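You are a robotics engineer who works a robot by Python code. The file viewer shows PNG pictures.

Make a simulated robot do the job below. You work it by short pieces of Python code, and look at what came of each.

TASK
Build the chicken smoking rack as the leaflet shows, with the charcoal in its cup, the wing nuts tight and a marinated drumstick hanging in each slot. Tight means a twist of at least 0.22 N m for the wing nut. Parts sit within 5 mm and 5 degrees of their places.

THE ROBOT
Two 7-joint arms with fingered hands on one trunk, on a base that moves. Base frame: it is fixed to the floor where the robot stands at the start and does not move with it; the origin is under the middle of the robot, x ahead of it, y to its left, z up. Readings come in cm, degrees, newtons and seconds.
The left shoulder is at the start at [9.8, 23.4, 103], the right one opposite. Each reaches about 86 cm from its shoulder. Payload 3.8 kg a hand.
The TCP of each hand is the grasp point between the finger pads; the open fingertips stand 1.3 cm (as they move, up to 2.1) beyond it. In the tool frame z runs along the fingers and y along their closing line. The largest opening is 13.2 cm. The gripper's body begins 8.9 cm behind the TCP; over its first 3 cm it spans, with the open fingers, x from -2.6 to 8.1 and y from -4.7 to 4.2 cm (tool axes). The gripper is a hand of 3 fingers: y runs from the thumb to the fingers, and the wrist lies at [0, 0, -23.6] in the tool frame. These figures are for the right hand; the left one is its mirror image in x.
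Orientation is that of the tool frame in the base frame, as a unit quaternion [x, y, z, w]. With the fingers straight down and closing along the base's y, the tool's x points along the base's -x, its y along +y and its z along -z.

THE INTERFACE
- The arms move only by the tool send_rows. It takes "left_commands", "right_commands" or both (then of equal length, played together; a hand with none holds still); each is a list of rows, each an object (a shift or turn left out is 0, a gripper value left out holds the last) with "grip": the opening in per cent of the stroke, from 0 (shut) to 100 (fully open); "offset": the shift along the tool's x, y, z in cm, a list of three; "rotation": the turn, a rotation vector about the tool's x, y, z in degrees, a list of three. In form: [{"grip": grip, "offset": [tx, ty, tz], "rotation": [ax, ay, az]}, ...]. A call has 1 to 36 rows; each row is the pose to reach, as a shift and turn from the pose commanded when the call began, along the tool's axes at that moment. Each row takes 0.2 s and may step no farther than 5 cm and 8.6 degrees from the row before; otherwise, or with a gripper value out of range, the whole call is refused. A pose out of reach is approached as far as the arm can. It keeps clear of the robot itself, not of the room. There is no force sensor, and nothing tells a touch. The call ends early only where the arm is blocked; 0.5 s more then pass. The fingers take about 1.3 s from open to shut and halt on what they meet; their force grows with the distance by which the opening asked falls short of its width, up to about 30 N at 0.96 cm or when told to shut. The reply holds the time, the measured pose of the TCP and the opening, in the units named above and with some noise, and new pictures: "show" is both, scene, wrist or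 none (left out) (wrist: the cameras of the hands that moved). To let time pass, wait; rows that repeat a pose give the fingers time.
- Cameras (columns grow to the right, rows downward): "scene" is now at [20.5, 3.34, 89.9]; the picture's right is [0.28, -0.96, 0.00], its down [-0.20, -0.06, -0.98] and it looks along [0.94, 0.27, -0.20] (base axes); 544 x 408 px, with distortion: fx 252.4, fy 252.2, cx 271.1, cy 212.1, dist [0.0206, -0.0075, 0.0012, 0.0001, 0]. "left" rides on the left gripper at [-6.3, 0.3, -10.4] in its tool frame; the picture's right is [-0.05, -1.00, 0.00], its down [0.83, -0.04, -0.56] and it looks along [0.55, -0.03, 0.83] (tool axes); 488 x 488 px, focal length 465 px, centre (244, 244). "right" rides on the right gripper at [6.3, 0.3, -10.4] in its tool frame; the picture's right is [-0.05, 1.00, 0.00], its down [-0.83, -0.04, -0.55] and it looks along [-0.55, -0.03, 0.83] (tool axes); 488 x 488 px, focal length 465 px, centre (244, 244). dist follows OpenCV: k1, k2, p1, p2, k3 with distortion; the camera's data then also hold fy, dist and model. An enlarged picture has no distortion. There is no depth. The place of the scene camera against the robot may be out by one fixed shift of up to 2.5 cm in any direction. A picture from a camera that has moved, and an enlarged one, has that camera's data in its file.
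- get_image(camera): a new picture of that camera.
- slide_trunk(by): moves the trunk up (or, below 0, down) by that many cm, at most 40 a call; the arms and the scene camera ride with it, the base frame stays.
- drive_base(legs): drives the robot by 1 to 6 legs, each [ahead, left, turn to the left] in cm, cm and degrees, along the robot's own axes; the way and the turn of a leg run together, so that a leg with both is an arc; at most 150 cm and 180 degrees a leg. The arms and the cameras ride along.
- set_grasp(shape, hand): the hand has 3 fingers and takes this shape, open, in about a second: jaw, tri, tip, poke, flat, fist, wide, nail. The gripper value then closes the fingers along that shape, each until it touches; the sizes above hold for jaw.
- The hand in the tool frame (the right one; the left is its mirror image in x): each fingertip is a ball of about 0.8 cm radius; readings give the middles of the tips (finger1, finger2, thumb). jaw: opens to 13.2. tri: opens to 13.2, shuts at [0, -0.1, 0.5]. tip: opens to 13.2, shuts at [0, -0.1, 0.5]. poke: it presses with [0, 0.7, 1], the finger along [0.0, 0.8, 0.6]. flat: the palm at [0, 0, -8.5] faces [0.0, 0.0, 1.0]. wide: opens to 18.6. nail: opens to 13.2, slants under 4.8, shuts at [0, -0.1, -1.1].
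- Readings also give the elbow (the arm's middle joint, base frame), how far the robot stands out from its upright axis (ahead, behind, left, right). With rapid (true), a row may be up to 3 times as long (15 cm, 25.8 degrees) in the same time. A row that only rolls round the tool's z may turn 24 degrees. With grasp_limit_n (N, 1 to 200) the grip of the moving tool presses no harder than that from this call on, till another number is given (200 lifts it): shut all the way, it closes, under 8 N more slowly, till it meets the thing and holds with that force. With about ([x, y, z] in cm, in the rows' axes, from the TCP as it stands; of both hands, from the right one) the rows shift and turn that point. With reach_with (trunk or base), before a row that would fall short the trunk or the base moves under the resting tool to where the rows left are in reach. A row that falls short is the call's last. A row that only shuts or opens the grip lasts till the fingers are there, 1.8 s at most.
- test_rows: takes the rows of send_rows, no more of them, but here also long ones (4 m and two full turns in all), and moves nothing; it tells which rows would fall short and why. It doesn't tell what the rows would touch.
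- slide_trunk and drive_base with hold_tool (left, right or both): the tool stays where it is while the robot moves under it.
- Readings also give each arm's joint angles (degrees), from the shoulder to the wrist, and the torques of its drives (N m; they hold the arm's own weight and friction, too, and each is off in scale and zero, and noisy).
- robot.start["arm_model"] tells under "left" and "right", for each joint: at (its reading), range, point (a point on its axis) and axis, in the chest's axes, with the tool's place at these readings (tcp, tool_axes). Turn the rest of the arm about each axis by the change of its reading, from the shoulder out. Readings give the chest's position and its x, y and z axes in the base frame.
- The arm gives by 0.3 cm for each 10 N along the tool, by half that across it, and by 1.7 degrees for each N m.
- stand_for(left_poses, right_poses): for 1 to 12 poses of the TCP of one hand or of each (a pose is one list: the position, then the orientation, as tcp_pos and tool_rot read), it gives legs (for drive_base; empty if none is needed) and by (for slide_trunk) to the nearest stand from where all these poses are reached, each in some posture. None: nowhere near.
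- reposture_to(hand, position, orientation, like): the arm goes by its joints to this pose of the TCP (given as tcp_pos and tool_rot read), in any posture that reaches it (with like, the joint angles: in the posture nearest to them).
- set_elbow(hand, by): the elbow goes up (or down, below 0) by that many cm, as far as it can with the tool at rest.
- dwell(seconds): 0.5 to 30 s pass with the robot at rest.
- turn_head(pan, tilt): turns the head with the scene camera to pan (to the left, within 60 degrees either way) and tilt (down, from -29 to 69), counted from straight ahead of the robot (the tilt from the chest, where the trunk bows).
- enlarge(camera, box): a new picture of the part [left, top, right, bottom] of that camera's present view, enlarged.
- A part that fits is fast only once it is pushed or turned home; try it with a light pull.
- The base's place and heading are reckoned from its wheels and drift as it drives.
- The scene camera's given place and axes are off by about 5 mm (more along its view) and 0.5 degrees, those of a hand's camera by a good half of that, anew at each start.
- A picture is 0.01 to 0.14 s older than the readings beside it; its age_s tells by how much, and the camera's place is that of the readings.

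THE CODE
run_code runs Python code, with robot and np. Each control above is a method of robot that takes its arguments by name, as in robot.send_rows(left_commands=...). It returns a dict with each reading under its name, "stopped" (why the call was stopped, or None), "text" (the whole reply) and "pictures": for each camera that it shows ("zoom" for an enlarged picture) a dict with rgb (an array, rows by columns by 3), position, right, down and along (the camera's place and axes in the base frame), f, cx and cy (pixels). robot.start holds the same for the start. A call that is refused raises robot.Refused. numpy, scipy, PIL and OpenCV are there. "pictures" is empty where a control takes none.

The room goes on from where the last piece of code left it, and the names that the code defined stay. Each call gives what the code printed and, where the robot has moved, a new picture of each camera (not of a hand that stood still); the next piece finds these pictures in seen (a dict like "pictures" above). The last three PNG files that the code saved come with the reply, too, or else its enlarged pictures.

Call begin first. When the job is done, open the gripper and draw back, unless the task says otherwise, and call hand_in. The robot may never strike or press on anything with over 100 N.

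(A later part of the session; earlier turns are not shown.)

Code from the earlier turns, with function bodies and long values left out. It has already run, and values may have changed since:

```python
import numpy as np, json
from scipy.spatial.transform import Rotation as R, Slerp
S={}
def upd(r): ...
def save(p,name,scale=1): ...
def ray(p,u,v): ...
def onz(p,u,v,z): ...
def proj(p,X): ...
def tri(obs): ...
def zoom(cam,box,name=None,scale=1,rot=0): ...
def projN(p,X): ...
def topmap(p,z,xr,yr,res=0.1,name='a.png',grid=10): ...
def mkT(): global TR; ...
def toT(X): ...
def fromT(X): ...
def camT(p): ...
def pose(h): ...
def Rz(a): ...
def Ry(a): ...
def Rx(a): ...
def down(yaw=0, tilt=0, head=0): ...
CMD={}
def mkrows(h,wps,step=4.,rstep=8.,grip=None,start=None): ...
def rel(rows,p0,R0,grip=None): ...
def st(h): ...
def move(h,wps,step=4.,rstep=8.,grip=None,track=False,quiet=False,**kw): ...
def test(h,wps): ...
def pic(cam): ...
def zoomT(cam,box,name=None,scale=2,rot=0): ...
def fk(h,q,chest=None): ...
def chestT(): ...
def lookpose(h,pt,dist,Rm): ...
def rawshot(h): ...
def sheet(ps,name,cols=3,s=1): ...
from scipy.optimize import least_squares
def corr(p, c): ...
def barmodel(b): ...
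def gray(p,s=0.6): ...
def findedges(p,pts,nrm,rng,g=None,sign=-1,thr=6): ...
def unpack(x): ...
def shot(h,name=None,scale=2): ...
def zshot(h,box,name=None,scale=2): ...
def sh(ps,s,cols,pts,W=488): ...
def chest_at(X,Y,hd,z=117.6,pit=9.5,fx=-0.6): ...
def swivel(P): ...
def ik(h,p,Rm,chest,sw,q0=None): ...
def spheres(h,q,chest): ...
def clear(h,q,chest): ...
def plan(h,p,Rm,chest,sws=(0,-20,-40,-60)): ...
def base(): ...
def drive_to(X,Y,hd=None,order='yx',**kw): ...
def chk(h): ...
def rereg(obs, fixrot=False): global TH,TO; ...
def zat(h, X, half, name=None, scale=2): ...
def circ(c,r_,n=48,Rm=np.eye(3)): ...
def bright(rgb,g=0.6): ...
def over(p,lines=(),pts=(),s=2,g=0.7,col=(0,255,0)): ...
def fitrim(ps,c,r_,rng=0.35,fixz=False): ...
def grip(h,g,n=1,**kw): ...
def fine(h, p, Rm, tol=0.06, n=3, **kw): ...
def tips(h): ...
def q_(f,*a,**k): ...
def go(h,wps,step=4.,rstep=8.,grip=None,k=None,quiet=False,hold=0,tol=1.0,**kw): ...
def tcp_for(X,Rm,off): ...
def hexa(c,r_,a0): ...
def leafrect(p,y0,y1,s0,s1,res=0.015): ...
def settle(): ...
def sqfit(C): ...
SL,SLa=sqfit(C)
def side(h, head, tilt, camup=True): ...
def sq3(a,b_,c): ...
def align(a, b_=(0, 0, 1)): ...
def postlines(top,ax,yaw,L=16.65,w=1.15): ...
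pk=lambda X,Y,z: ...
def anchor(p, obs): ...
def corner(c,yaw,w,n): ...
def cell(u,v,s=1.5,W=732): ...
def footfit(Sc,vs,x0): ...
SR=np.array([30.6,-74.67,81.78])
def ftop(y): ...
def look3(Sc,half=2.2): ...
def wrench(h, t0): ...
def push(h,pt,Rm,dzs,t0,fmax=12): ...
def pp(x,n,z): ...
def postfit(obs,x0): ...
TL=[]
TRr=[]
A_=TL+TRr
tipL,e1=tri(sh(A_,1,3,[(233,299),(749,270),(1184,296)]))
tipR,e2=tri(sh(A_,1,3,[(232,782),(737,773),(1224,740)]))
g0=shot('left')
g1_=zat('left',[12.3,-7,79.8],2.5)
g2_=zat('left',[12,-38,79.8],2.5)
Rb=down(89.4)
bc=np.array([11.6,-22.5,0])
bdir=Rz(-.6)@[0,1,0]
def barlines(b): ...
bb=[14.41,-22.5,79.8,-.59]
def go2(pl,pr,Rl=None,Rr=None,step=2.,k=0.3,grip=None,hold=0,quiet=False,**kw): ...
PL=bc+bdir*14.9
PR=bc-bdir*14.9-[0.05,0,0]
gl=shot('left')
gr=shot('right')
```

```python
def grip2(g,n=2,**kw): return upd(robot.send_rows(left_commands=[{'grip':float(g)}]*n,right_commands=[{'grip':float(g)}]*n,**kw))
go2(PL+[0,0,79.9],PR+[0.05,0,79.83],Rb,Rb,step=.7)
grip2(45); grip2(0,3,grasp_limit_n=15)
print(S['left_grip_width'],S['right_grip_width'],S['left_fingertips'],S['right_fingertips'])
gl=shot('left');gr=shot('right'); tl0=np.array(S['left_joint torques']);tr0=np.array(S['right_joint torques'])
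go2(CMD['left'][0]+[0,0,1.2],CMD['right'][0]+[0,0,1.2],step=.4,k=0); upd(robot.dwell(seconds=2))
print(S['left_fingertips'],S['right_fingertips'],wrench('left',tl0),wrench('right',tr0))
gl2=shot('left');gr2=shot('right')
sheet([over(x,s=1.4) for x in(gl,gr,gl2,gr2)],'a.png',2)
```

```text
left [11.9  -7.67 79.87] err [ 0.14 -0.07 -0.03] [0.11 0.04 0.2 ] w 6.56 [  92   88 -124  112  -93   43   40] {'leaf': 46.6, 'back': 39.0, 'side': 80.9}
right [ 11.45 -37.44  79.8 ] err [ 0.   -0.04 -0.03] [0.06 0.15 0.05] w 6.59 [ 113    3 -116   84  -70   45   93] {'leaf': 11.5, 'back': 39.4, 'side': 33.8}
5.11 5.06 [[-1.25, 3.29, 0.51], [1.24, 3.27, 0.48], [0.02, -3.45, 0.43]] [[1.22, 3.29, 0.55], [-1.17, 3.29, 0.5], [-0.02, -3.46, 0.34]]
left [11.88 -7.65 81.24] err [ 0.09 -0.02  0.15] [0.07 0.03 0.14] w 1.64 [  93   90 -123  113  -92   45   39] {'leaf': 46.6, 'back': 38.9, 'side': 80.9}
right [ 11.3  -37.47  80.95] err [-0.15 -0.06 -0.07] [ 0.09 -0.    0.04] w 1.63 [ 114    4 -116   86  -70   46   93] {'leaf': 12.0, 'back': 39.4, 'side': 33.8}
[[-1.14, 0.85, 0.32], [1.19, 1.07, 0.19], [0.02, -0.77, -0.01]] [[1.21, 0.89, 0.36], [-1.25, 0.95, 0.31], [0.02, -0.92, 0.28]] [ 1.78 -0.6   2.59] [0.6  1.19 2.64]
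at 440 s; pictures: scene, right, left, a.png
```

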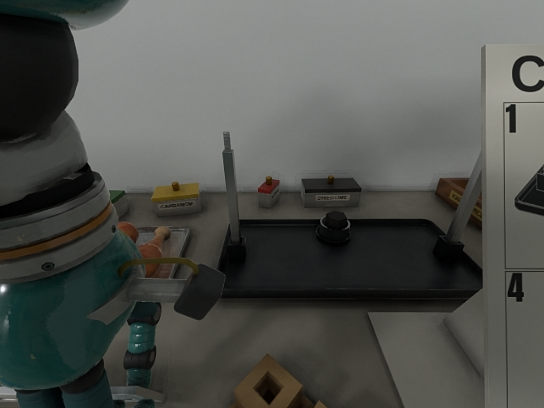

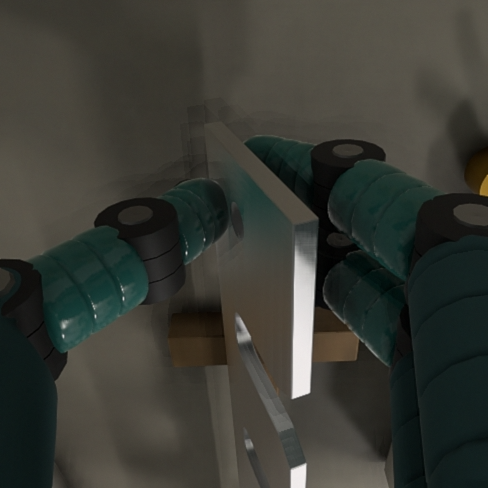

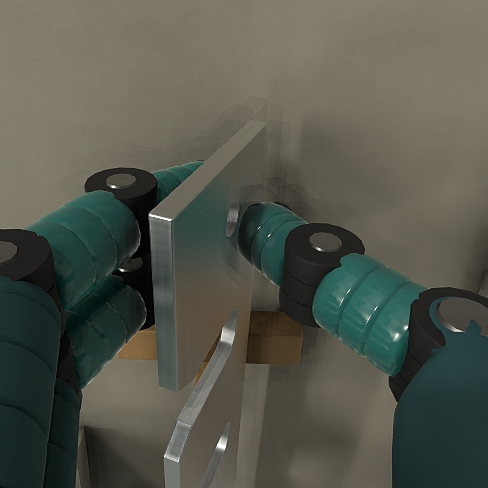

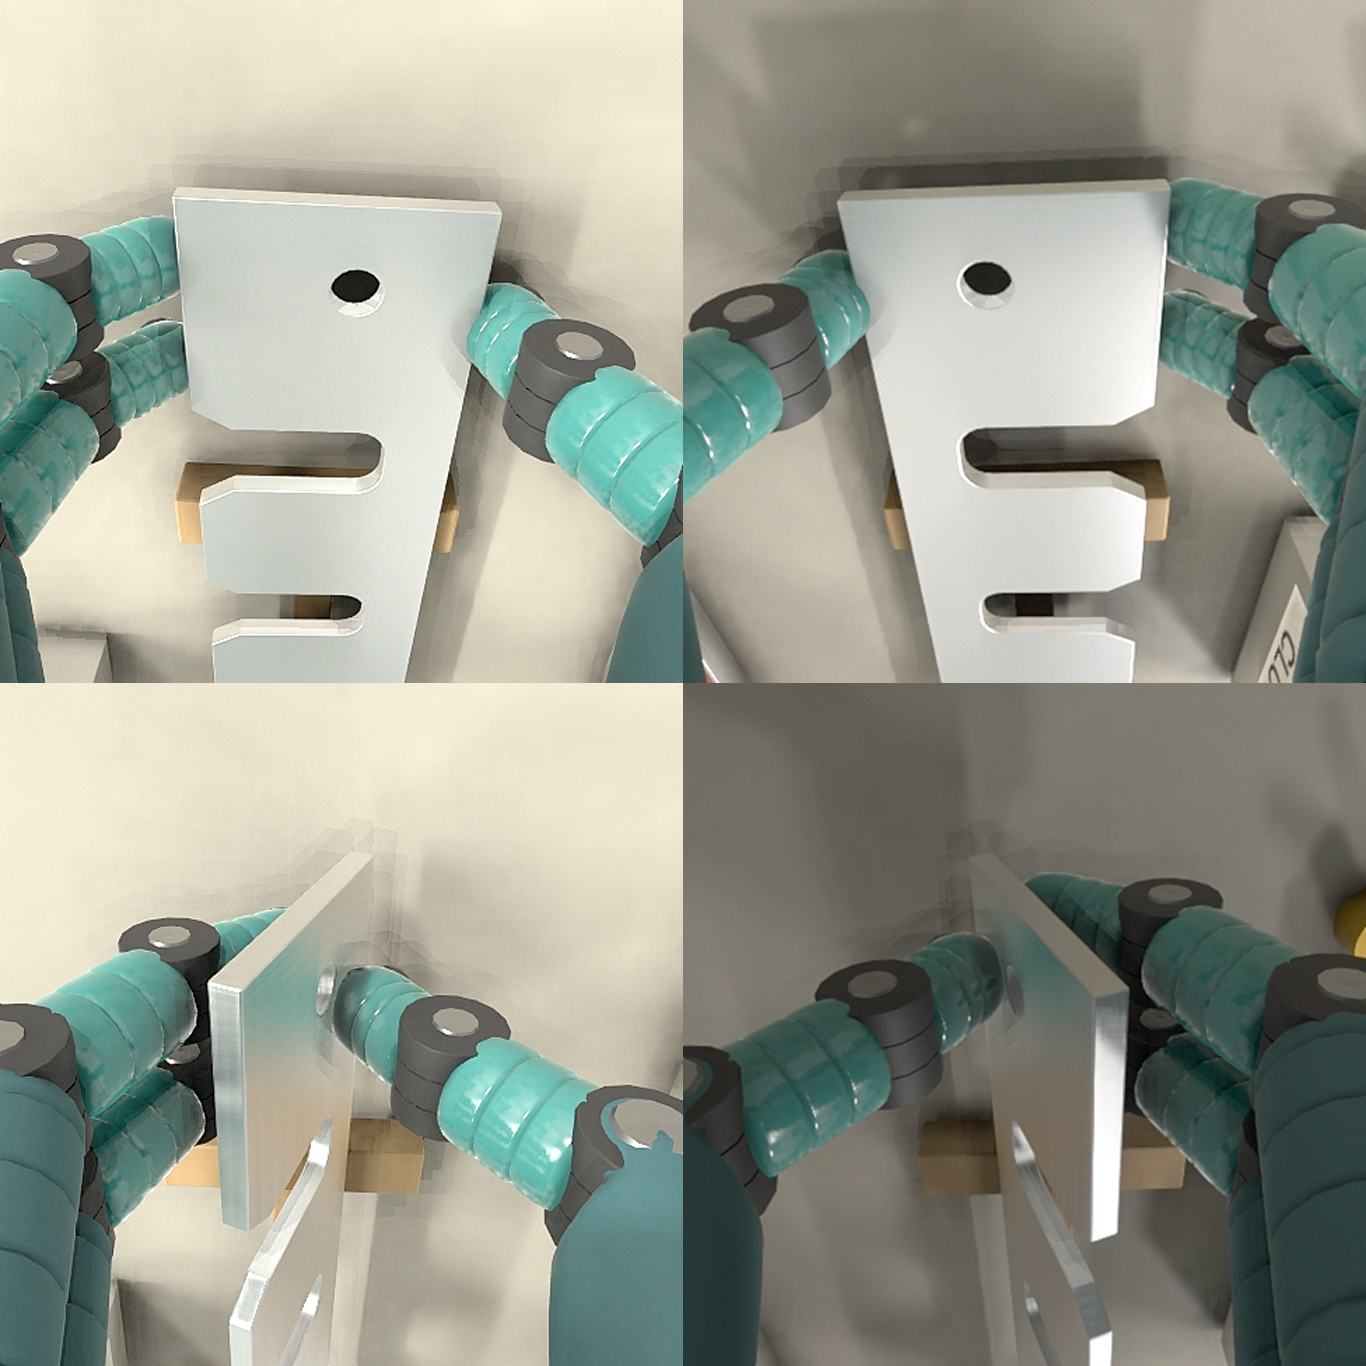

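```python
def barpt(x,P): return x[:3]+(Rz(x[3])@Ry(x[4])@Rx(x[5]))@np.array(P,float)
L2=17.21
def c14(u,v): return ((u%683+.5)/1.4-.5,(v%683+.5)/1.4-.5)
obs=[(gl2,[0,L2,0],(372,855)),(gl2,[0,L2,-.5],(355,848)),(gl2,[-5.62,L2,0],(242,988)),(gl2,[-5.62,L2,-.5],(212,980)),(gl2,[-5.62,12.6,0],(246,1229)),(gl2,[-5.62,12.6,-.5],(222,1221)),
     (gr2,[0,-L2,0],(970,860)),(gr2,[0,-L2,-.5],(988,851)),(gr2,[-5.62,-L2,0],(1092,996)),(gr2,[-5.62,-L2,-.5],(1128,990)),(gr2,[-5.62,-12.6,0],(1092,1241)),(gr2,[-5.62,-12.6,-.5],(1117,1234))]
s=least_squares(lambda x:np.concatenate([proj(q,barpt(x,P))-c14(*uv) for q,P,uv in obs]),[12.5,-22.5,79.5,0,60,0]); xb=s.x; print(xb,s.fun.round(0))
for P in([0,8.5,-.5],[0,-8.5,-.5],[0,8.5,0],[-5.62,8.5,-.5]): print(barpt(xb,P))
print('rest',[onz(gl2,*c14(*uv),79.3) for uv in[(422,1150),(170,1150)]],[onz(gr2,*c14(*uv),79.3) for uv in[(920,1150),(1185,1150)]])
print('rest before',[onz(gl,*c14(*uv),79.3) for uv in[(458,508),(177,498)]],[onz(gr,*c14(*uv),79.3) for uv in[(886,506),(1169,496)]])
print(tips('left'),tips('right'))
s1=zshot('scene',[0,300,200,408],'a.png')
```

```text
[ 12.47 -22.32  79.43  -1.43  70.07  -0.17] [ 3. -2. -2.  0.  1. -1. -3. -1.  2.  2. -0.  1. -2. -4.  3. -0.  1.  1.
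  1. -1. -3.  1. -0. -1.]
[ 12.18 -13.81  79.25]
[ 11.81 -30.81  79.27]
[ 12.65 -13.82  79.42]
[ 10.27 -13.77  84.54]
rest [array([ 14.6 , -13.05,  79.3 ]), array([  8.02, -13.29,  79.3 ])] [array([ 14.18, -31.81,  79.3 ]), array([  7.37, -31.36,  79.3 ])]
rest before [array([ 15.22, -13.12,  79.3 ]), array([  8.38, -13.05,  79.3 ])] [array([ 14.89, -31.78,  79.3 ]), array([  8.07, -31.68,  79.3 ])]
[[11.04 -6.5  80.93]
 [10.8  -8.83 81.06]
 [12.65 -7.68 81.26]] [[ 10.59 -38.71  80.76]
 [ 10.55 -36.25  80.81]
 [ 12.41 -37.54  80.84]]
at 440 s; pictures: a.png
```

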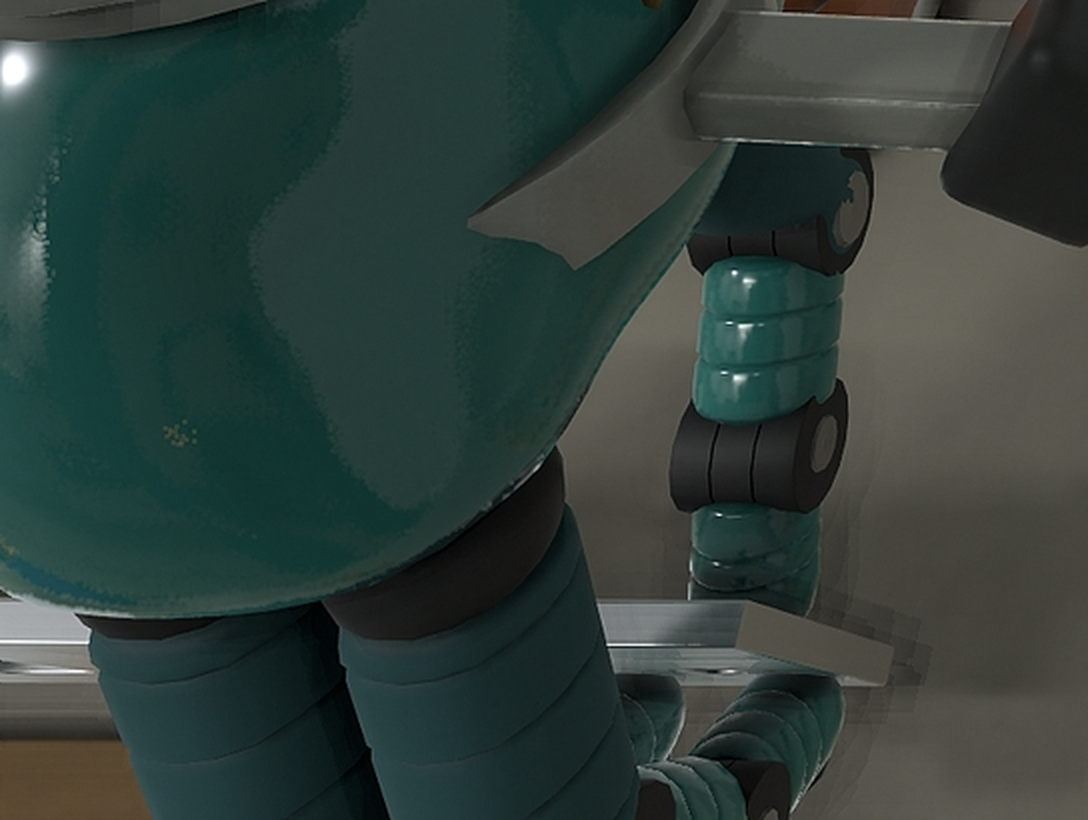

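```python
pl,pr=CMD['left'][0].copy(),CMD['right'][0].copy()
go2(pl+[0,0,.6],pr+[0,0,.6],step=.3,k=0,quiet=True)
go2(pl+[1.6,0,.6],pr+[1.65,0,.6],step=.4,k=0,quiet=True)
pl+=[1.6,0,0];pr+=[1.65,0,0]
go2(pl,pr,step=.3,k=0,quiet=True)
ims=[]
for g,dx,dz in[(7,-.1,0),(12,-.35,0),(18,-.65,-.1),(24,-1.0,-.3),(30,-1.35,-.6)]:
    go2(pl+[dx,0,dz],pr+[dx,0,dz],step=.1,k=0,grip=g,hold=2,quiet=True); ims+=[shot('left'),shot('right')]
    print(g,tips('left')[:,[0,2]].ravel(),tips('right')[:,[0,2]].ravel())
sheet([over(x,s=.75) for x in ims],'a.png',4)
```

```text
7 [12.29 80.84 12.25 80.9  14.33 80.9 ] [12.08 80.67 12.14 80.55 14.16 80.76]
12 [11.73 80.84 11.73 80.83 14.12 81.04] [11.59 80.63 11.6  80.56 14.15 80.54]
18 [10.8  80.37 10.82 80.43 14.9  80.4 ] [10.43 80.38 10.49 80.45 14.62 80.57]
24 [10.02 80.31 10.07 80.31 15.02 80.41] [ 9.7  80.29  9.74 80.36 14.64 80.34]
30 [ 9.28 80.    9.3  80.04 14.97 80.15] [ 8.99 79.74  8.99 79.82 14.72 80.01]
at 451 s; pictures: scene, right, left, a.png
```

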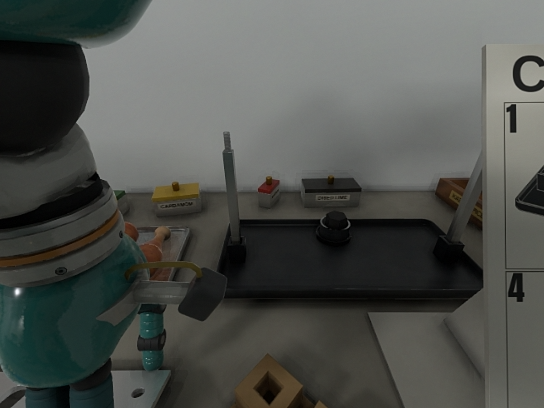

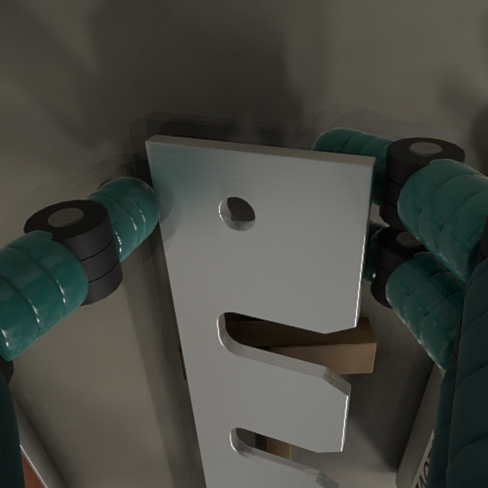

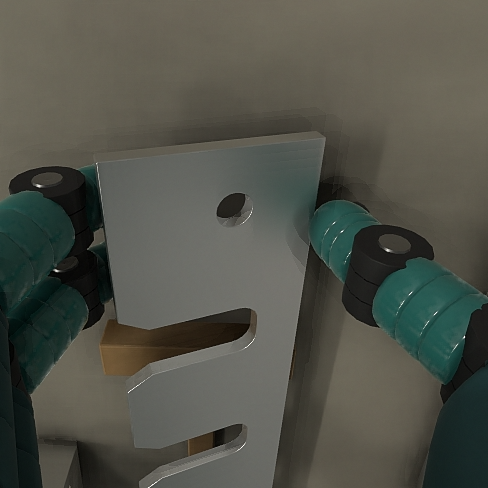

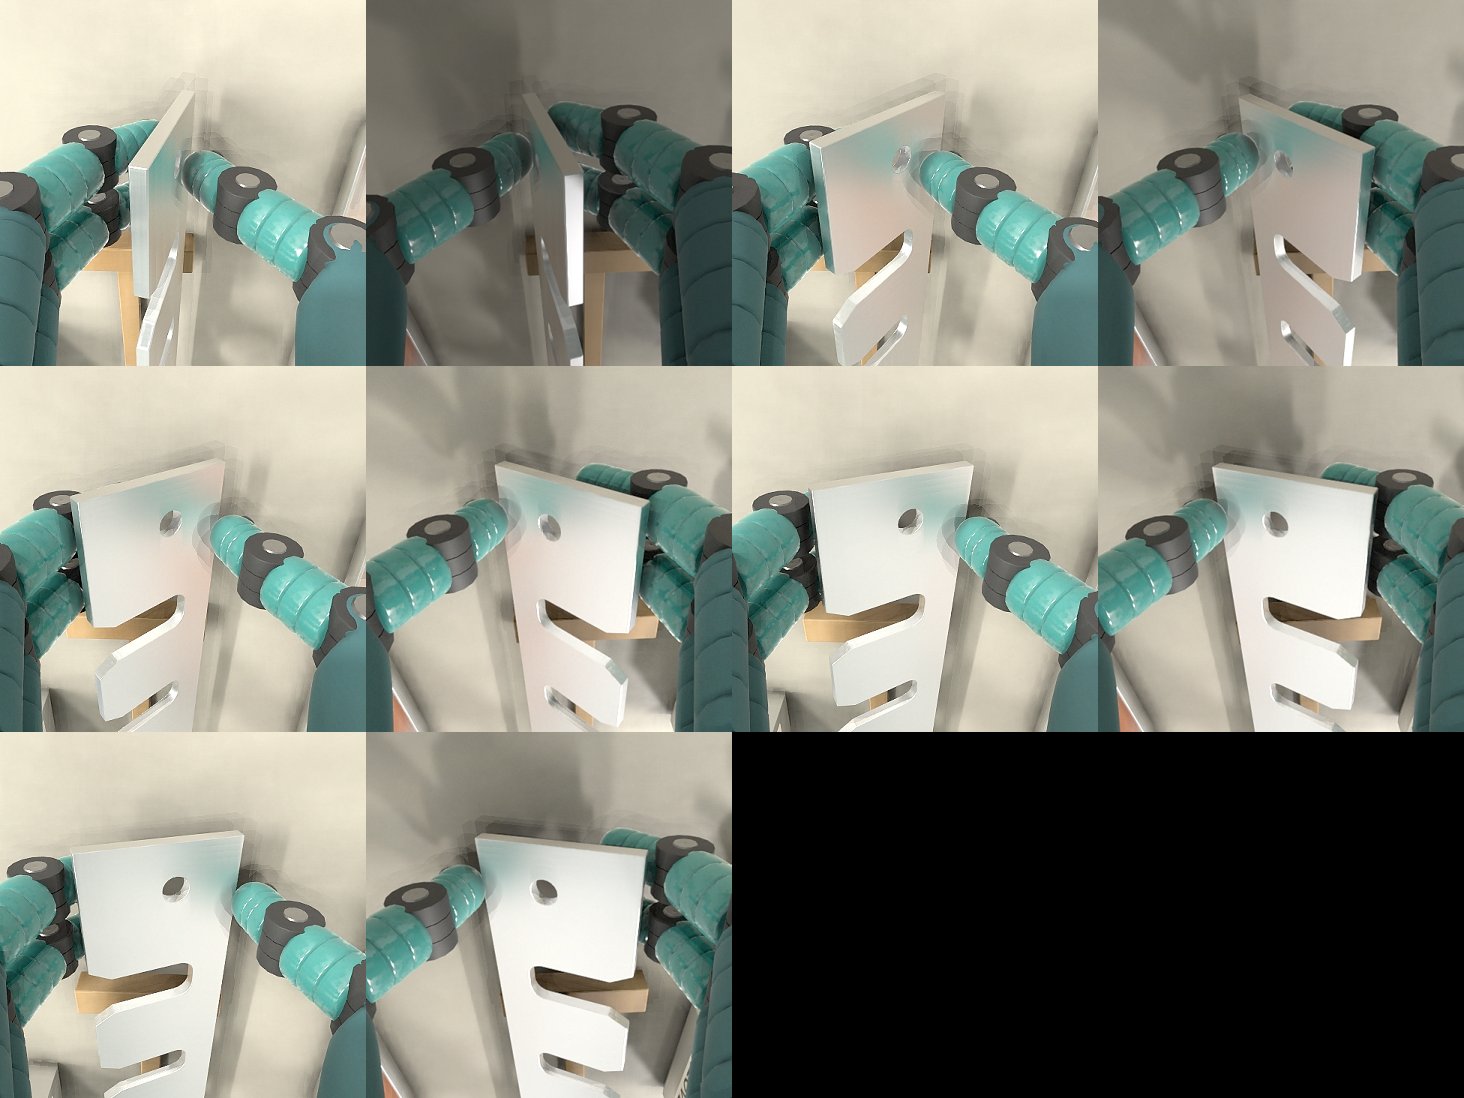

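```python
ims=[]
for g,dx,dz in[(36,-1.5,-.9),(42,-1.6,-1.3)]:
    go2(pl+[dx,0,dz],pr+[dx,0,dz],step=.1,k=0,grip=g,hold=2,quiet=True)
    print(g,tips('left')[:,[0,2]].ravel(),tips('right')[:,[0,2]].ravel())
tl0=np.array(S['left_joint torques']);tr0=np.array(S['right_joint torques'])
for z in(79.55,79.4,79.3):
    go2([*CMD['left'][0][:2],z],[*CMD['right'][0][:2],z],step=.1,k=0,quiet=True)
    print(z,tips('left')[:,[0,2]].ravel(),tips('right')[:,[0,2]].ravel(),wrench('left',tl0).round(0),wrench('right',tr0).round(0))
gl=shot('left');gr=shot('right')
sheet([over(x,s=1.5) for x in(gl,gr)],'a.png',2)
```

```text
36 [ 8.8  79.83  8.76 79.79 15.19 79.86] [ 8.41 79.69  8.44 79.58 14.91 79.76]
42 [ 8.33 79.41  8.26 79.38 15.6  79.51] [ 7.86 79.21  7.88 79.13 15.19 79.23]
79.55 [ 8.22 79.12  8.15 79.09 15.48 79.22] [ 7.79 79.13  7.81 79.05 15.11 79.15] [ 0. -0. -0.] [1. 0. 1.]
79.4 [ 8.31 79.03  8.24 79.   15.58 79.13] [ 7.85 79.09  7.86 79.01 15.17 79.11] [-1. -0.  2.] [-0. -0.  4.]
79.3 [ 8.28 79.    8.33 78.96 15.54 79.1 ] [ 7.87 78.93  7.89 78.85 15.19 78.93] [-1.  0.  4.] [-2. -2.  7.]
at 457 s; pictures: scene, right, left, a.png
```

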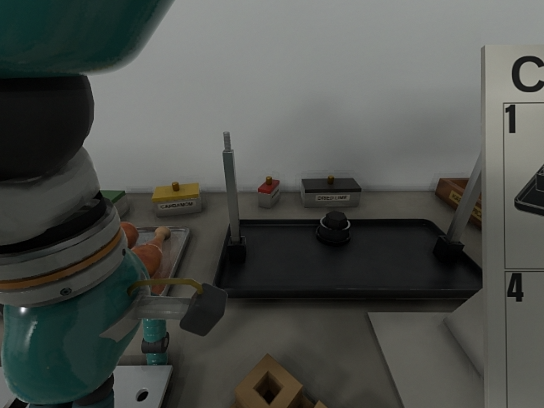

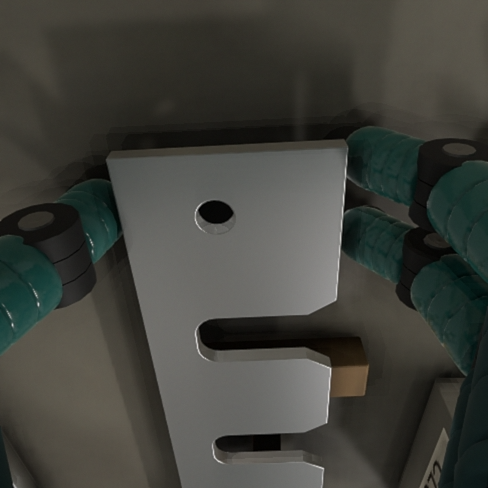

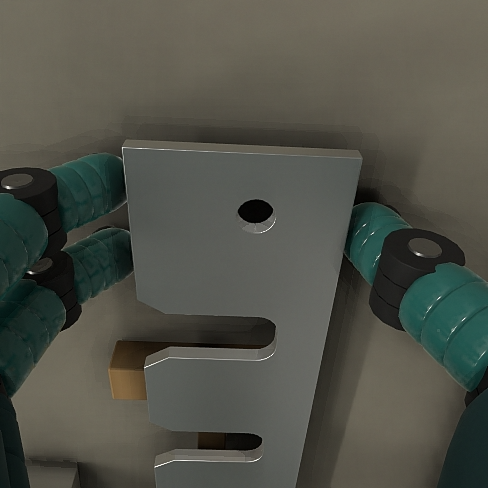

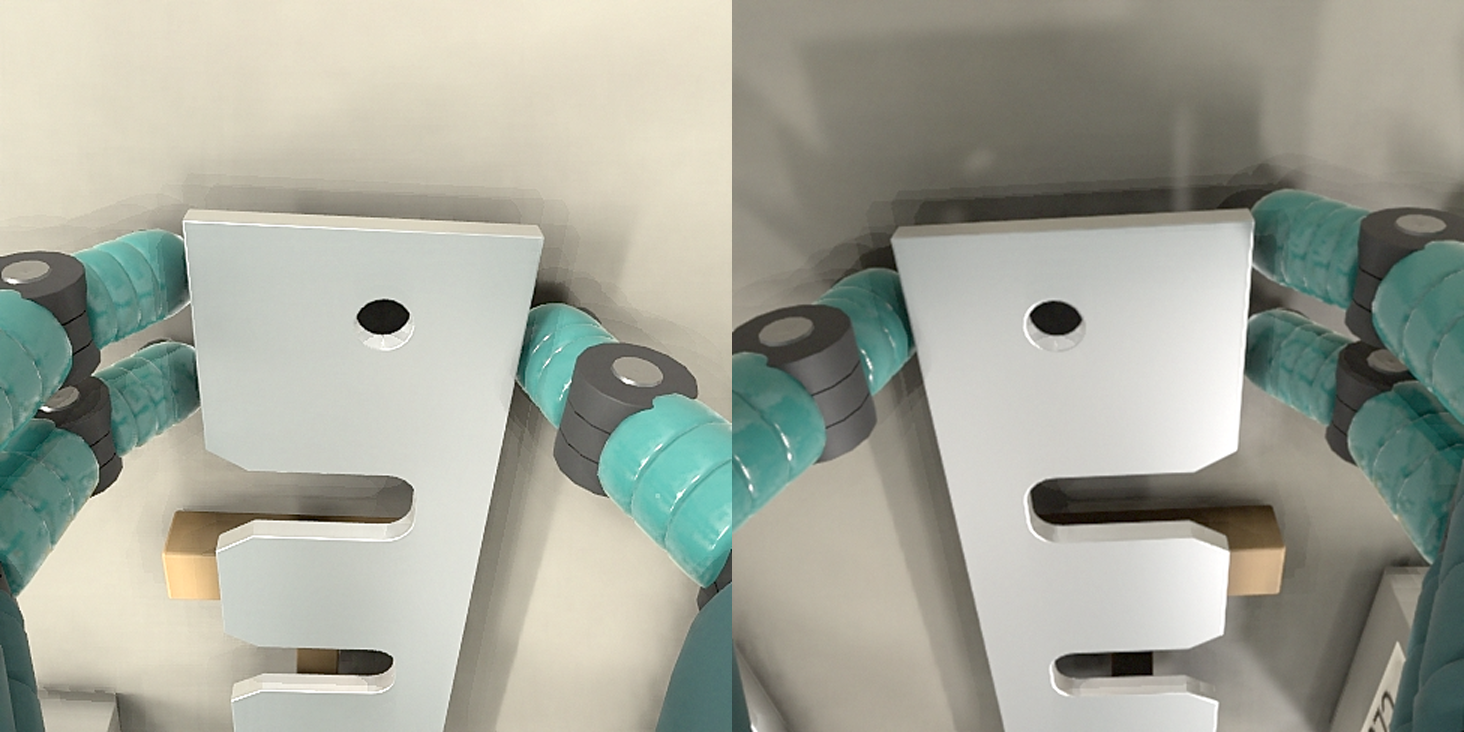

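```python
ims=[]
for g in(38,35,32):
    grip2(g,2,grasp_limit_n=200)
    print(g,S['left_grip_width'],S['right_grip_width'],np.array(S['left_fingertips'])[:,1:].ravel(),np.array(S['right_fingertips'])[:,1:].ravel(),pose('left')[0],pose('right')[0],wrench('left',tl0).round(0),wrench('right',tr0).round(0))
    ims+=[shot('left'),shot('right')]
sheet([over(x,s=1) for x in ims],'a.png',2)
```

```text
38 3.73 3.79 [ 2.59  0.59  2.41  0.49 -2.69  0.39] [ 2.49  0.4   2.55  0.44 -2.61  0.28] [11.71 -7.44 79.48] [ 11.47 -37.33  79.31] [ 1. -0. -1.] [-1. -1.  6.]
35 4.64 4.65 [ 3.12  0.46  3.13  0.48 -3.23  0.37] [ 2.98  0.43  2.98  0.49 -3.1   0.28] [11.69 -7.44 79.53] [ 11.49 -37.34  79.31] [-1. -0.  4.] [ 0. -0.  5.]
32 4.27 3.73 [ 2.98  0.49  2.97  0.55 -3.13  0.39] [ 2.46  0.55  2.55  0.51 -2.85  0.45] [11.74 -7.46 79.53] [ 11.46 -37.34  79.35] [-0.  0.  4.] [-0.  1.  4.]
at 460 s; pictures: scene, right, left, a.png
```

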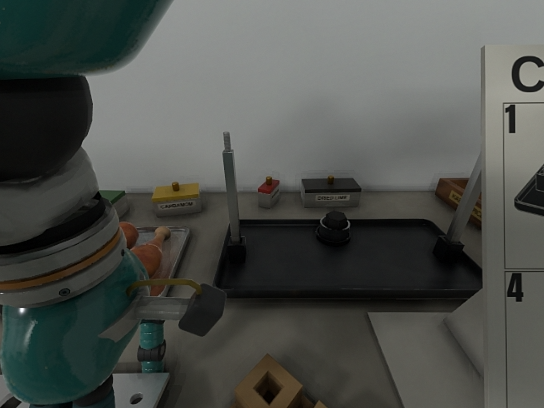

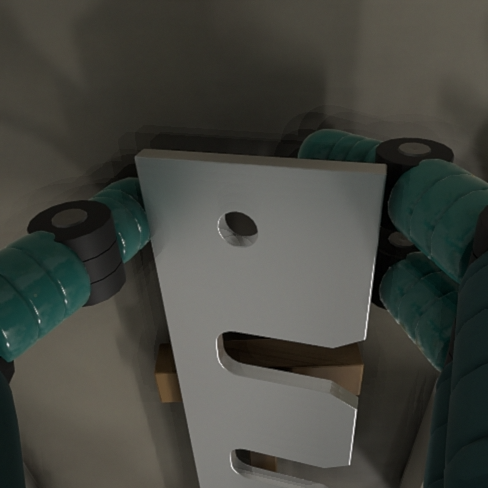

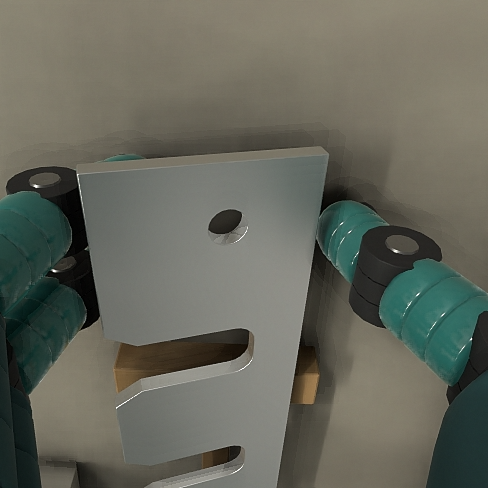

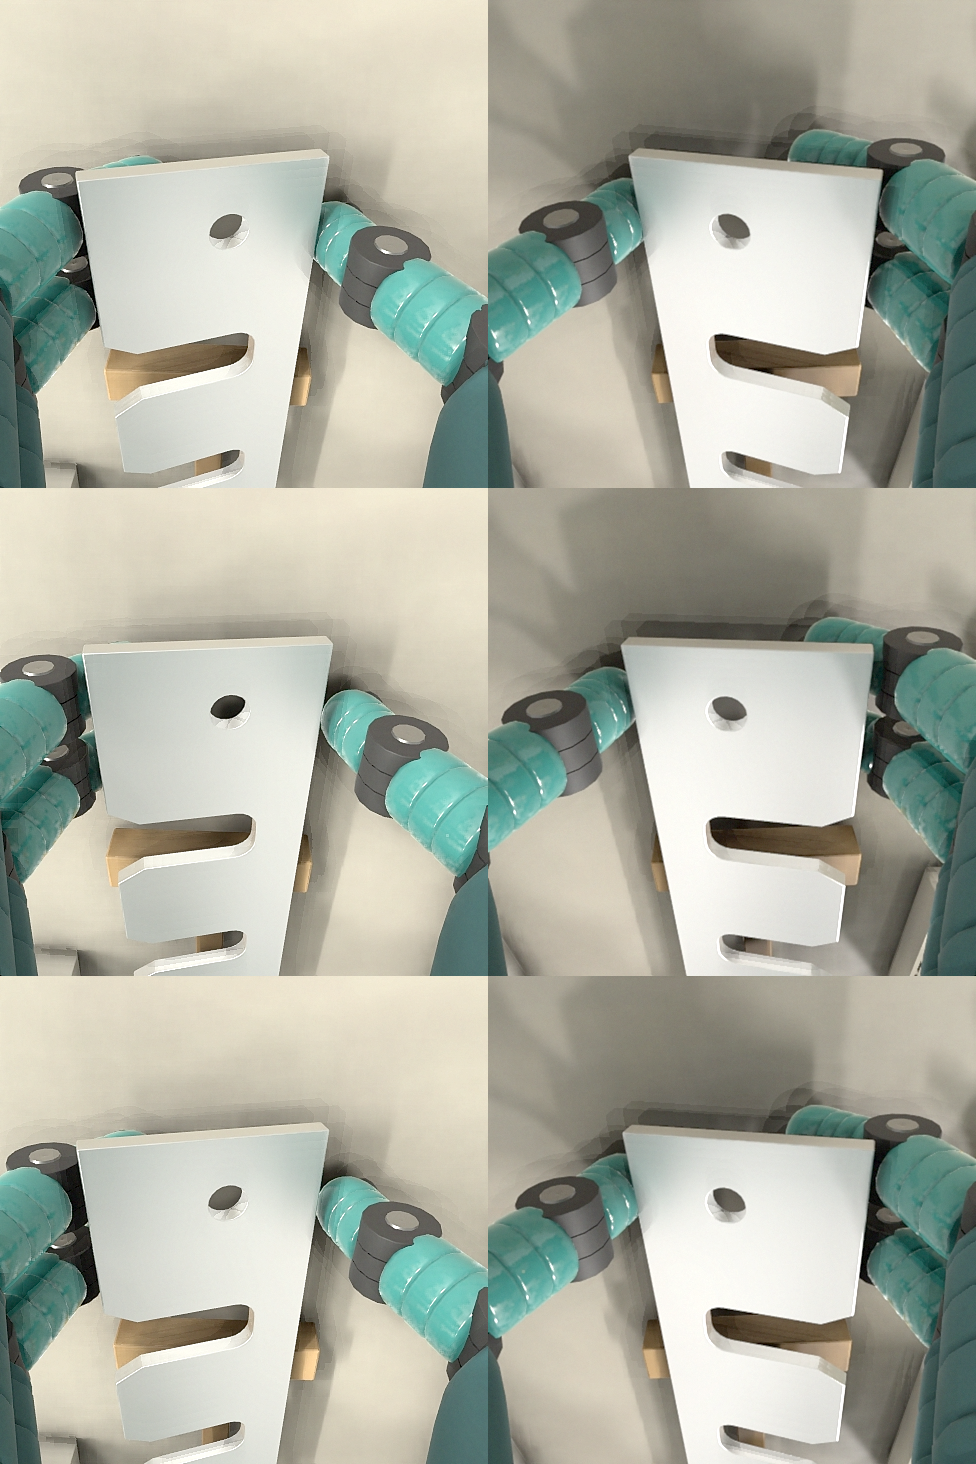

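```python
for g in(36,41,47,52):
    grip2(g,2)
pl,pr=CMD['left'][0].copy(),CMD['right'][0].copy()
go2(pl+[0,0,4],pr+[0,0,4],step=1,k=0.3)
gl=shot('left');gr=shot('right')
sheet([over(x,barlines(bb),s=1.5) for x in(gl,gr)],'a.png',2)
```

```text
left [11.64 -7.66 83.46] err [-0.15 -0.04  0.16] [ 0.12 -0.08 -0.11] w 6.92 [  96   93 -122  115  -91   48   37] {'leaf': 46.6, 'back': 39.0, 'side': 80.8}
right [ 11.51 -37.51  83.31] err [ 0.02 -0.1   0.01] [ 0.13 -0.11  0.04] w 6.9 [ 116    6 -114   87  -68   48   92] {'leaf': 13.1, 'back': 39.3, 'side': 33.7}
at 466 s; pictures: scene, right, left, a.png
```

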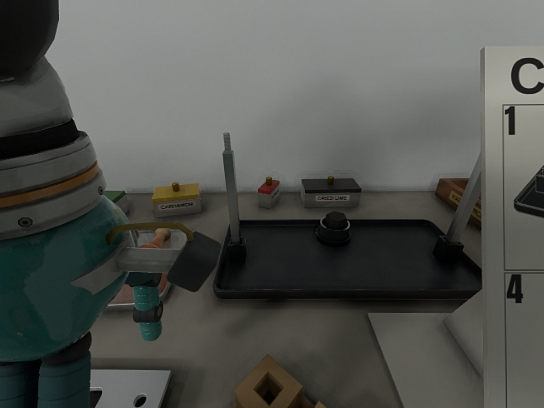

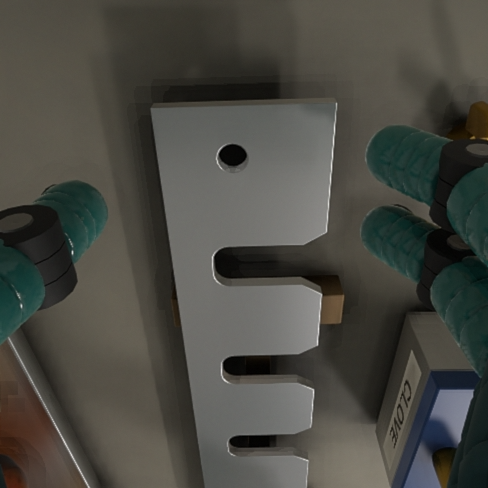

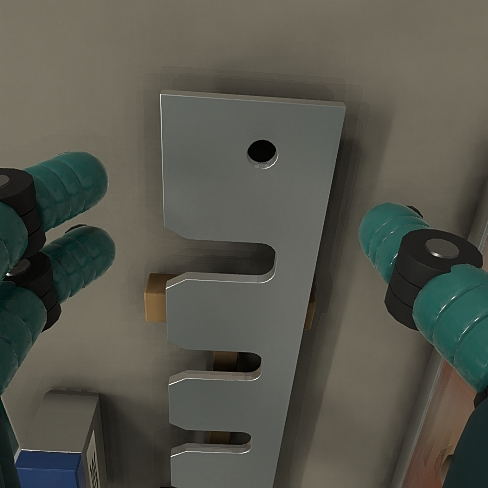

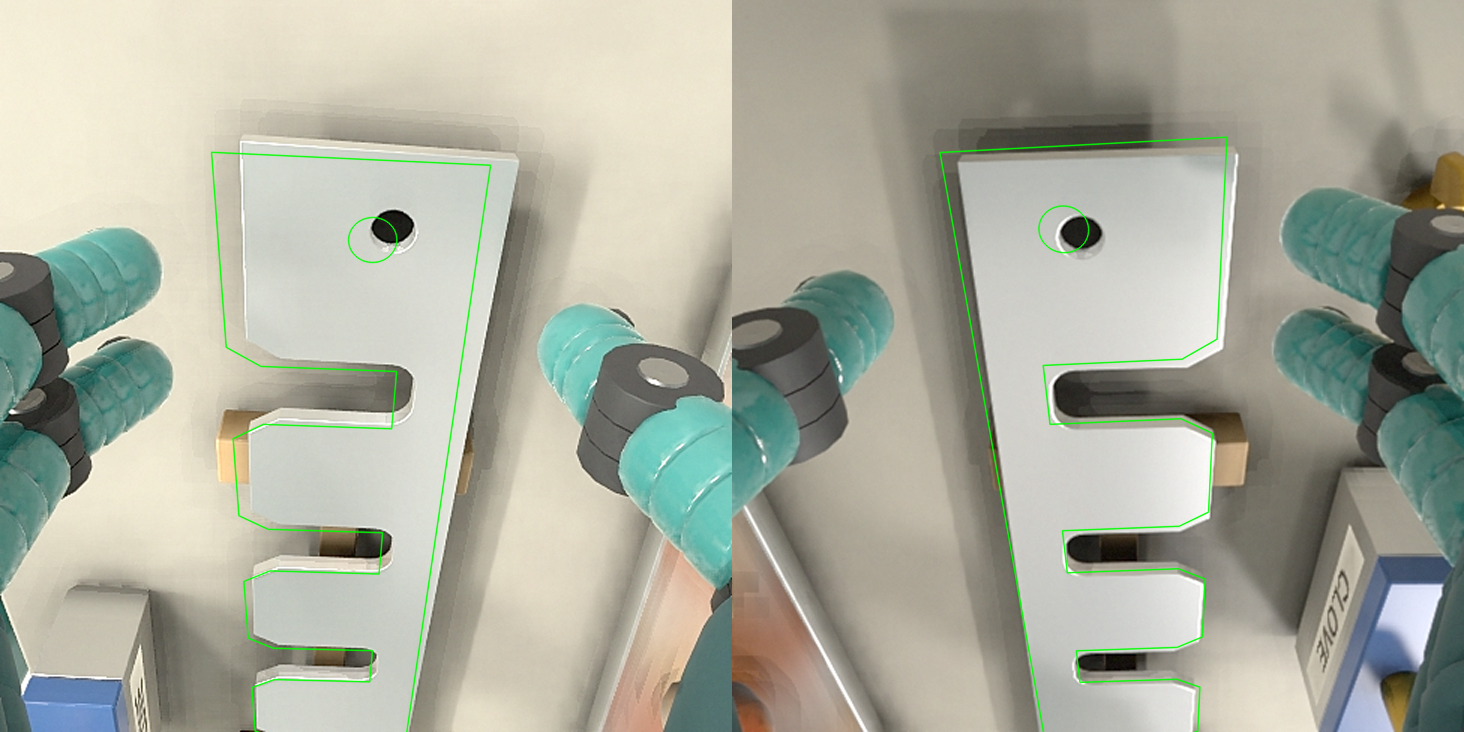

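```python
go2(pl+[0,0,8],pr+[0,0,21],step=2,k=0.3,quiet=True)
go('right',([11.5,-30,100],down(90,25,90)),grip=100)
upd(robot.set_grasp(shape='nail',hand='left'))
ims=[]
for g in(50,46,43,40,37,30,20):
    grip('left',g,2); print(g,S['left_grip_width'],S['left_fingertips'])
    if g in(46,37,20): ims.append(zat('right',pose('left')[0]+[0,0,2],8))
upd(robot.set_grasp(shape='jaw',hand='left')); grip('left',40,3); ims.append(zat('right',pose('left')[0]+[0,0,2],8))
sheet([over(x,s=1.4) for x in ims],'a.png',2)
```

```text
right [ 11.41 -30.    99.94] err [-0.09  0.   -0.06] 0.3 w 13.18 q [ 125   22 -100   98  -64   38   91] sw -53 {'leaf': 17.9, 'back': 39.5, 'side': 33.7}
50 6.63 [[-1.24, 4.04, 0.1], [1.16, 4.14, 0.13], [-0.05, -4.22, 0.07]]
46 6.06 [[-1.25, 3.64, -0.18], [1.25, 3.87, -0.25], [0.0, -3.77, -0.32]]
43 5.7 [[-1.27, 3.59, -0.47], [1.16, 3.56, -0.51], [-0.01, -3.71, -0.55]]
40 5.27 [[-1.18, 3.41, -0.7], [1.16, 3.3, -0.83], [0.03, -3.41, -0.86]]
37 4.99 [[-1.21, 3.1, -0.97], [1.25, 3.13, -1.06], [0.0, -3.06, -1.12]]
30 3.7 [[-1.16, 2.73, -1.09], [1.31, 2.68, -1.13], [0.02, -2.9, -1.21]]
20 2.56 [[-1.23, 2.03, -1.04], [1.23, 2.09, -1.12], [0.0, -2.15, -1.23]]
at 482 s; pictures: scene, right, left, a.png
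```

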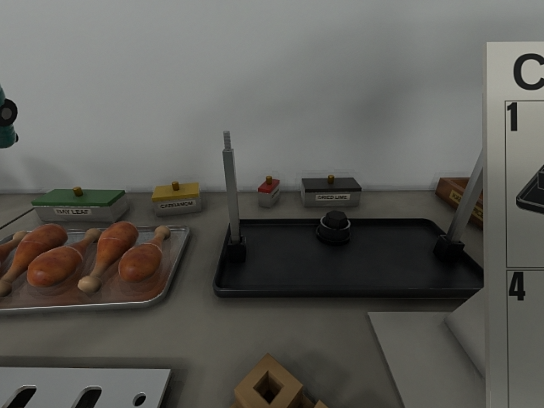

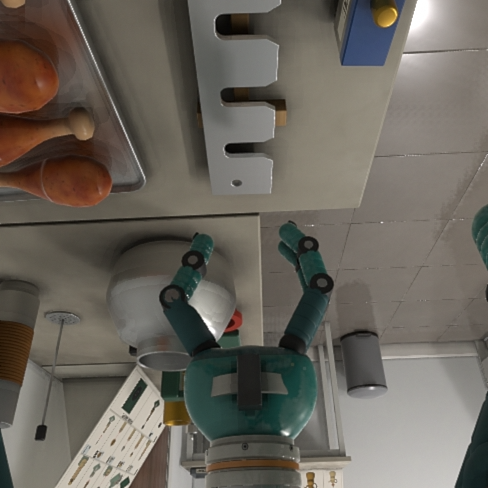

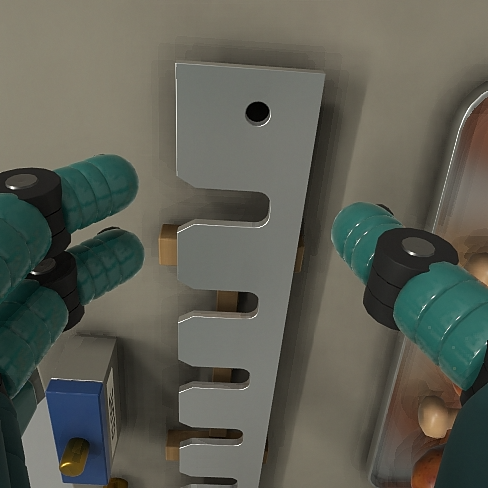

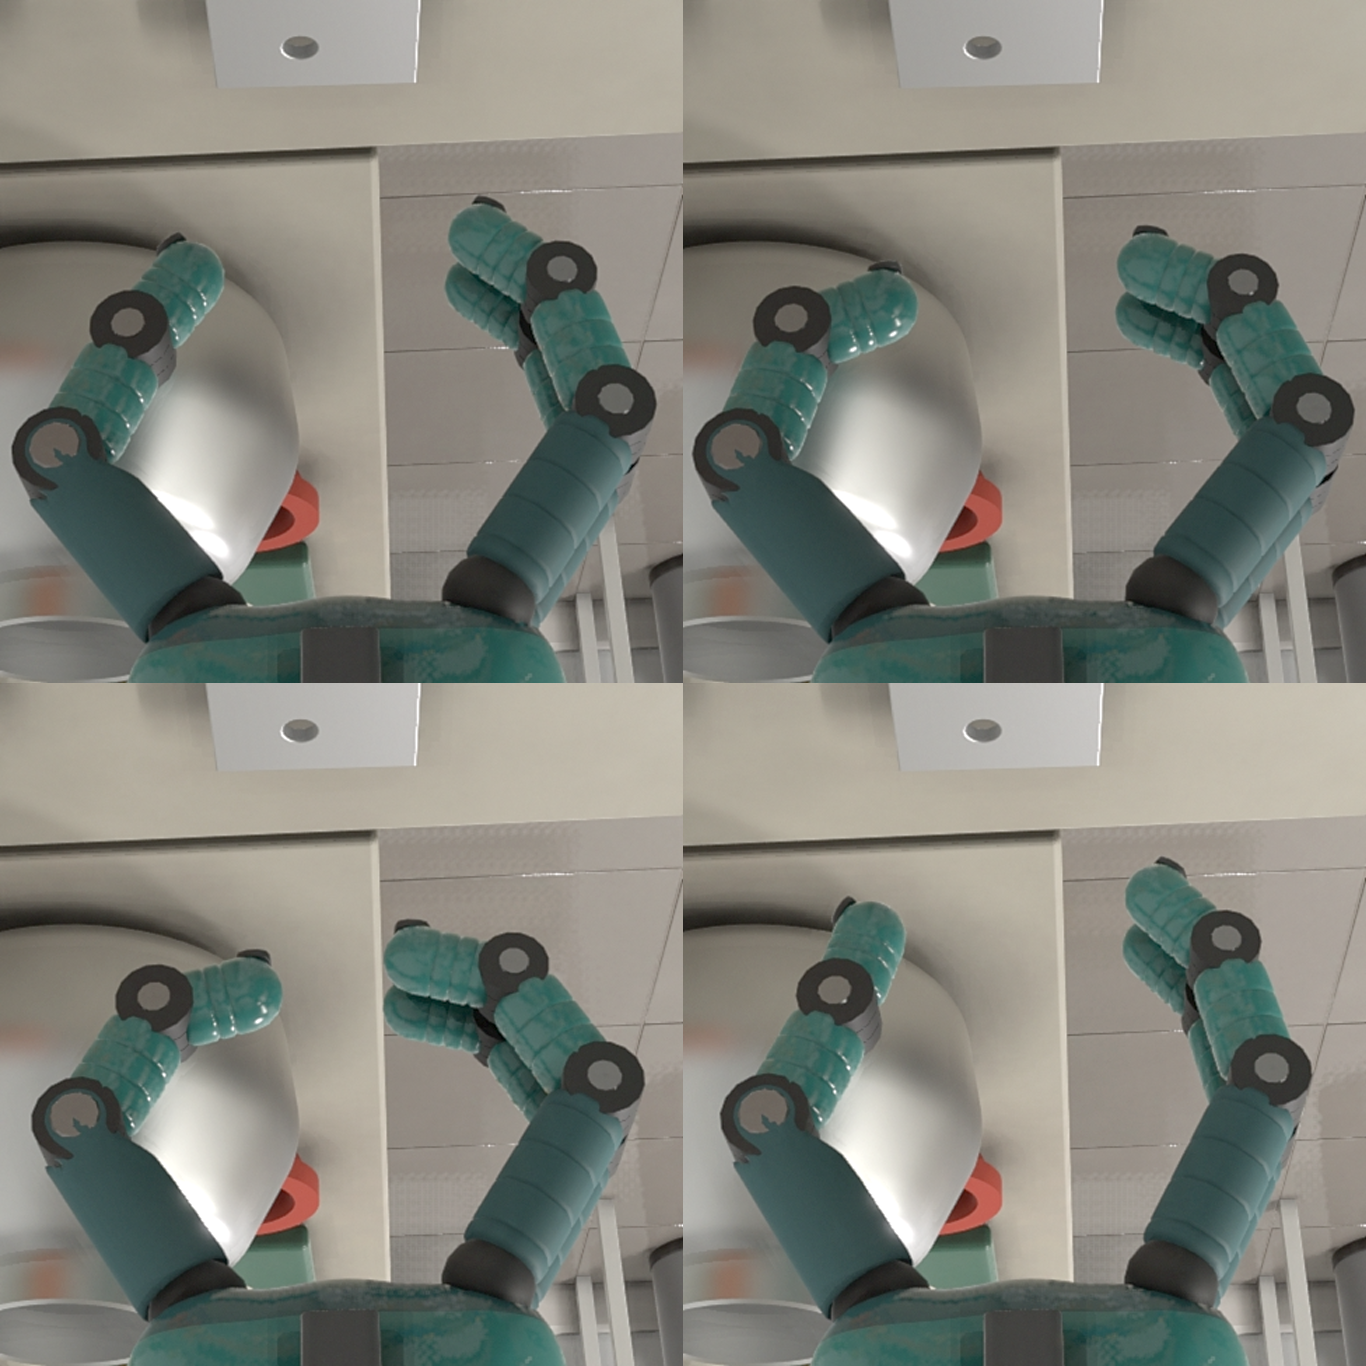

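```python
obs=[(gl,[-5.62,L2,0],(241,141)),(gl,[0,L2,0],(518,160)),(gr,[0,-L2,0],(959,162)),(gr,[-5.62,-L2,0],(1237,155))]
s=least_squares(lambda x:np.concatenate([proj(q,barpt(np.r_[x[:2],79.78,x[2],0,0],P))-cell(*uv) for q,P,uv in obs]),[14.5,-22.5,0]); print(s.x,s.fun)
xb=np.r_[s.x[:2],79.78,s.x[2],0,0]
Rb=down(90+xb[3]); PL=barpt(xb,[-2.81,13.7,0])*[1,1,0]; PR=barpt(xb,[-2.81,-13.7,0])*[1,1,0]; print(PL,PR)
go('right',[(PR+[0,0,97],Rb),(PR+[0,0,87],Rb)],step=3)
upd(robot.set_grasp(shape='nail',hand='right')); upd(robot.set_grasp(shape='nail',hand='left'))
grip2(48,3)
go2(PL+[0,0,82],PR+[0,0,82],Rb,Rb,step=1.5)
go2(PL+[0,0,79.6],PR+[0,0,79.6],Rb,Rb,step=.7)
tl0=np.array(S['left_joint torques']);tr0=np.array(S['right_joint torques'])
go2(PL+[0,0,79.0],PR+[0,0,79.0],Rb,Rb,step=.2,k=0)
def rep(): print(S['left_grip_width'],S['right_grip_width'],tips('left')[:,[0,2]].ravel(),tips('right')[:,[0,2]].ravel(),wrench('left',tl0).round(0),wrench('right',tr0).round(0))
rep()
gl=shot('left');gr=shot('right')
sheet([over(x,s=1.5) for x in(gl,gr)],'a.png',2)
```

```text
[ 14.56 -22.33  -2.04] [-0.89 -2.35  1.19 -1.49 -2.23 -1.5   2.09 -2.08]
[12.24 -8.54  0.  ] [ 11.26 -35.92   0.  ]
right [ 11.42 -35.97  86.89] err [ 0.16 -0.04 -0.11] 0.2 w 13.18 q [ 121    6 -111   87  -64   51   92] sw -45 {'leaf': 15.1, 'back': 39.5, 'side': 33.7}
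left [12.34 -8.51 82.08] err [0.1  0.03 0.08] [ 0.15 -0.06 -0.15] w 6.35 [  94   89 -122  114  -92   47   38] {'leaf': 45.7, 'back': 38.4, 'side': 80.9}
right [ 11.18 -36.14  82.2 ] err [-0.08 -0.21  0.2 ] [-0.11 -0.04  0.1 ] w 6.24 [ 116    2 -115   84  -67   47   93] {'leaf': 13.6, 'back': 39.5, 'side': 33.8}
left [12.39 -8.46 79.48] err [ 0.15  0.08 -0.12] [ 0.15 -0.06 -0.15] w 6.35 [  90   86 -122  112  -94   44   40] {'leaf': 45.8, 'back': 38.4, 'side': 80.9}
right [ 11.13 -35.93  79.63] err [-0.13 -0.01  0.03] [-0.11 -0.04  0.1 ] w 6.24 [ 113    0 -116   81  -68   46   93] {'leaf': 12.4, 'back': 39.6, 'side': 33.8}
left [12.27 -8.62 78.93] err [ 0.03 -0.08 -0.07] [ 0.15 -0.06 -0.15] w 6.35 [  90   86 -122  112  -95   43   40] {'leaf': 45.7, 'back': 38.5, 'side': 80.9}
right [ 11.22 -35.88  78.9 ] err [-0.04  0.04 -0.1 ] [-0.11 -0.04  0.1 ] w 6.24 [ 112   -1 -117   80  -69   46   93] {'leaf': 12.1, 'back': 39.6, 'side': 33.8}
6.35 6.24 [ 8.38 78.91  8.26 78.89 16.35 79.1 ] [ 7.36 79.    7.28 78.89 15.35 79.13] [-1. -0.  2.] [ 0.  0. -0.]
at 491 s; pictures: scene, right, left, a.png
```

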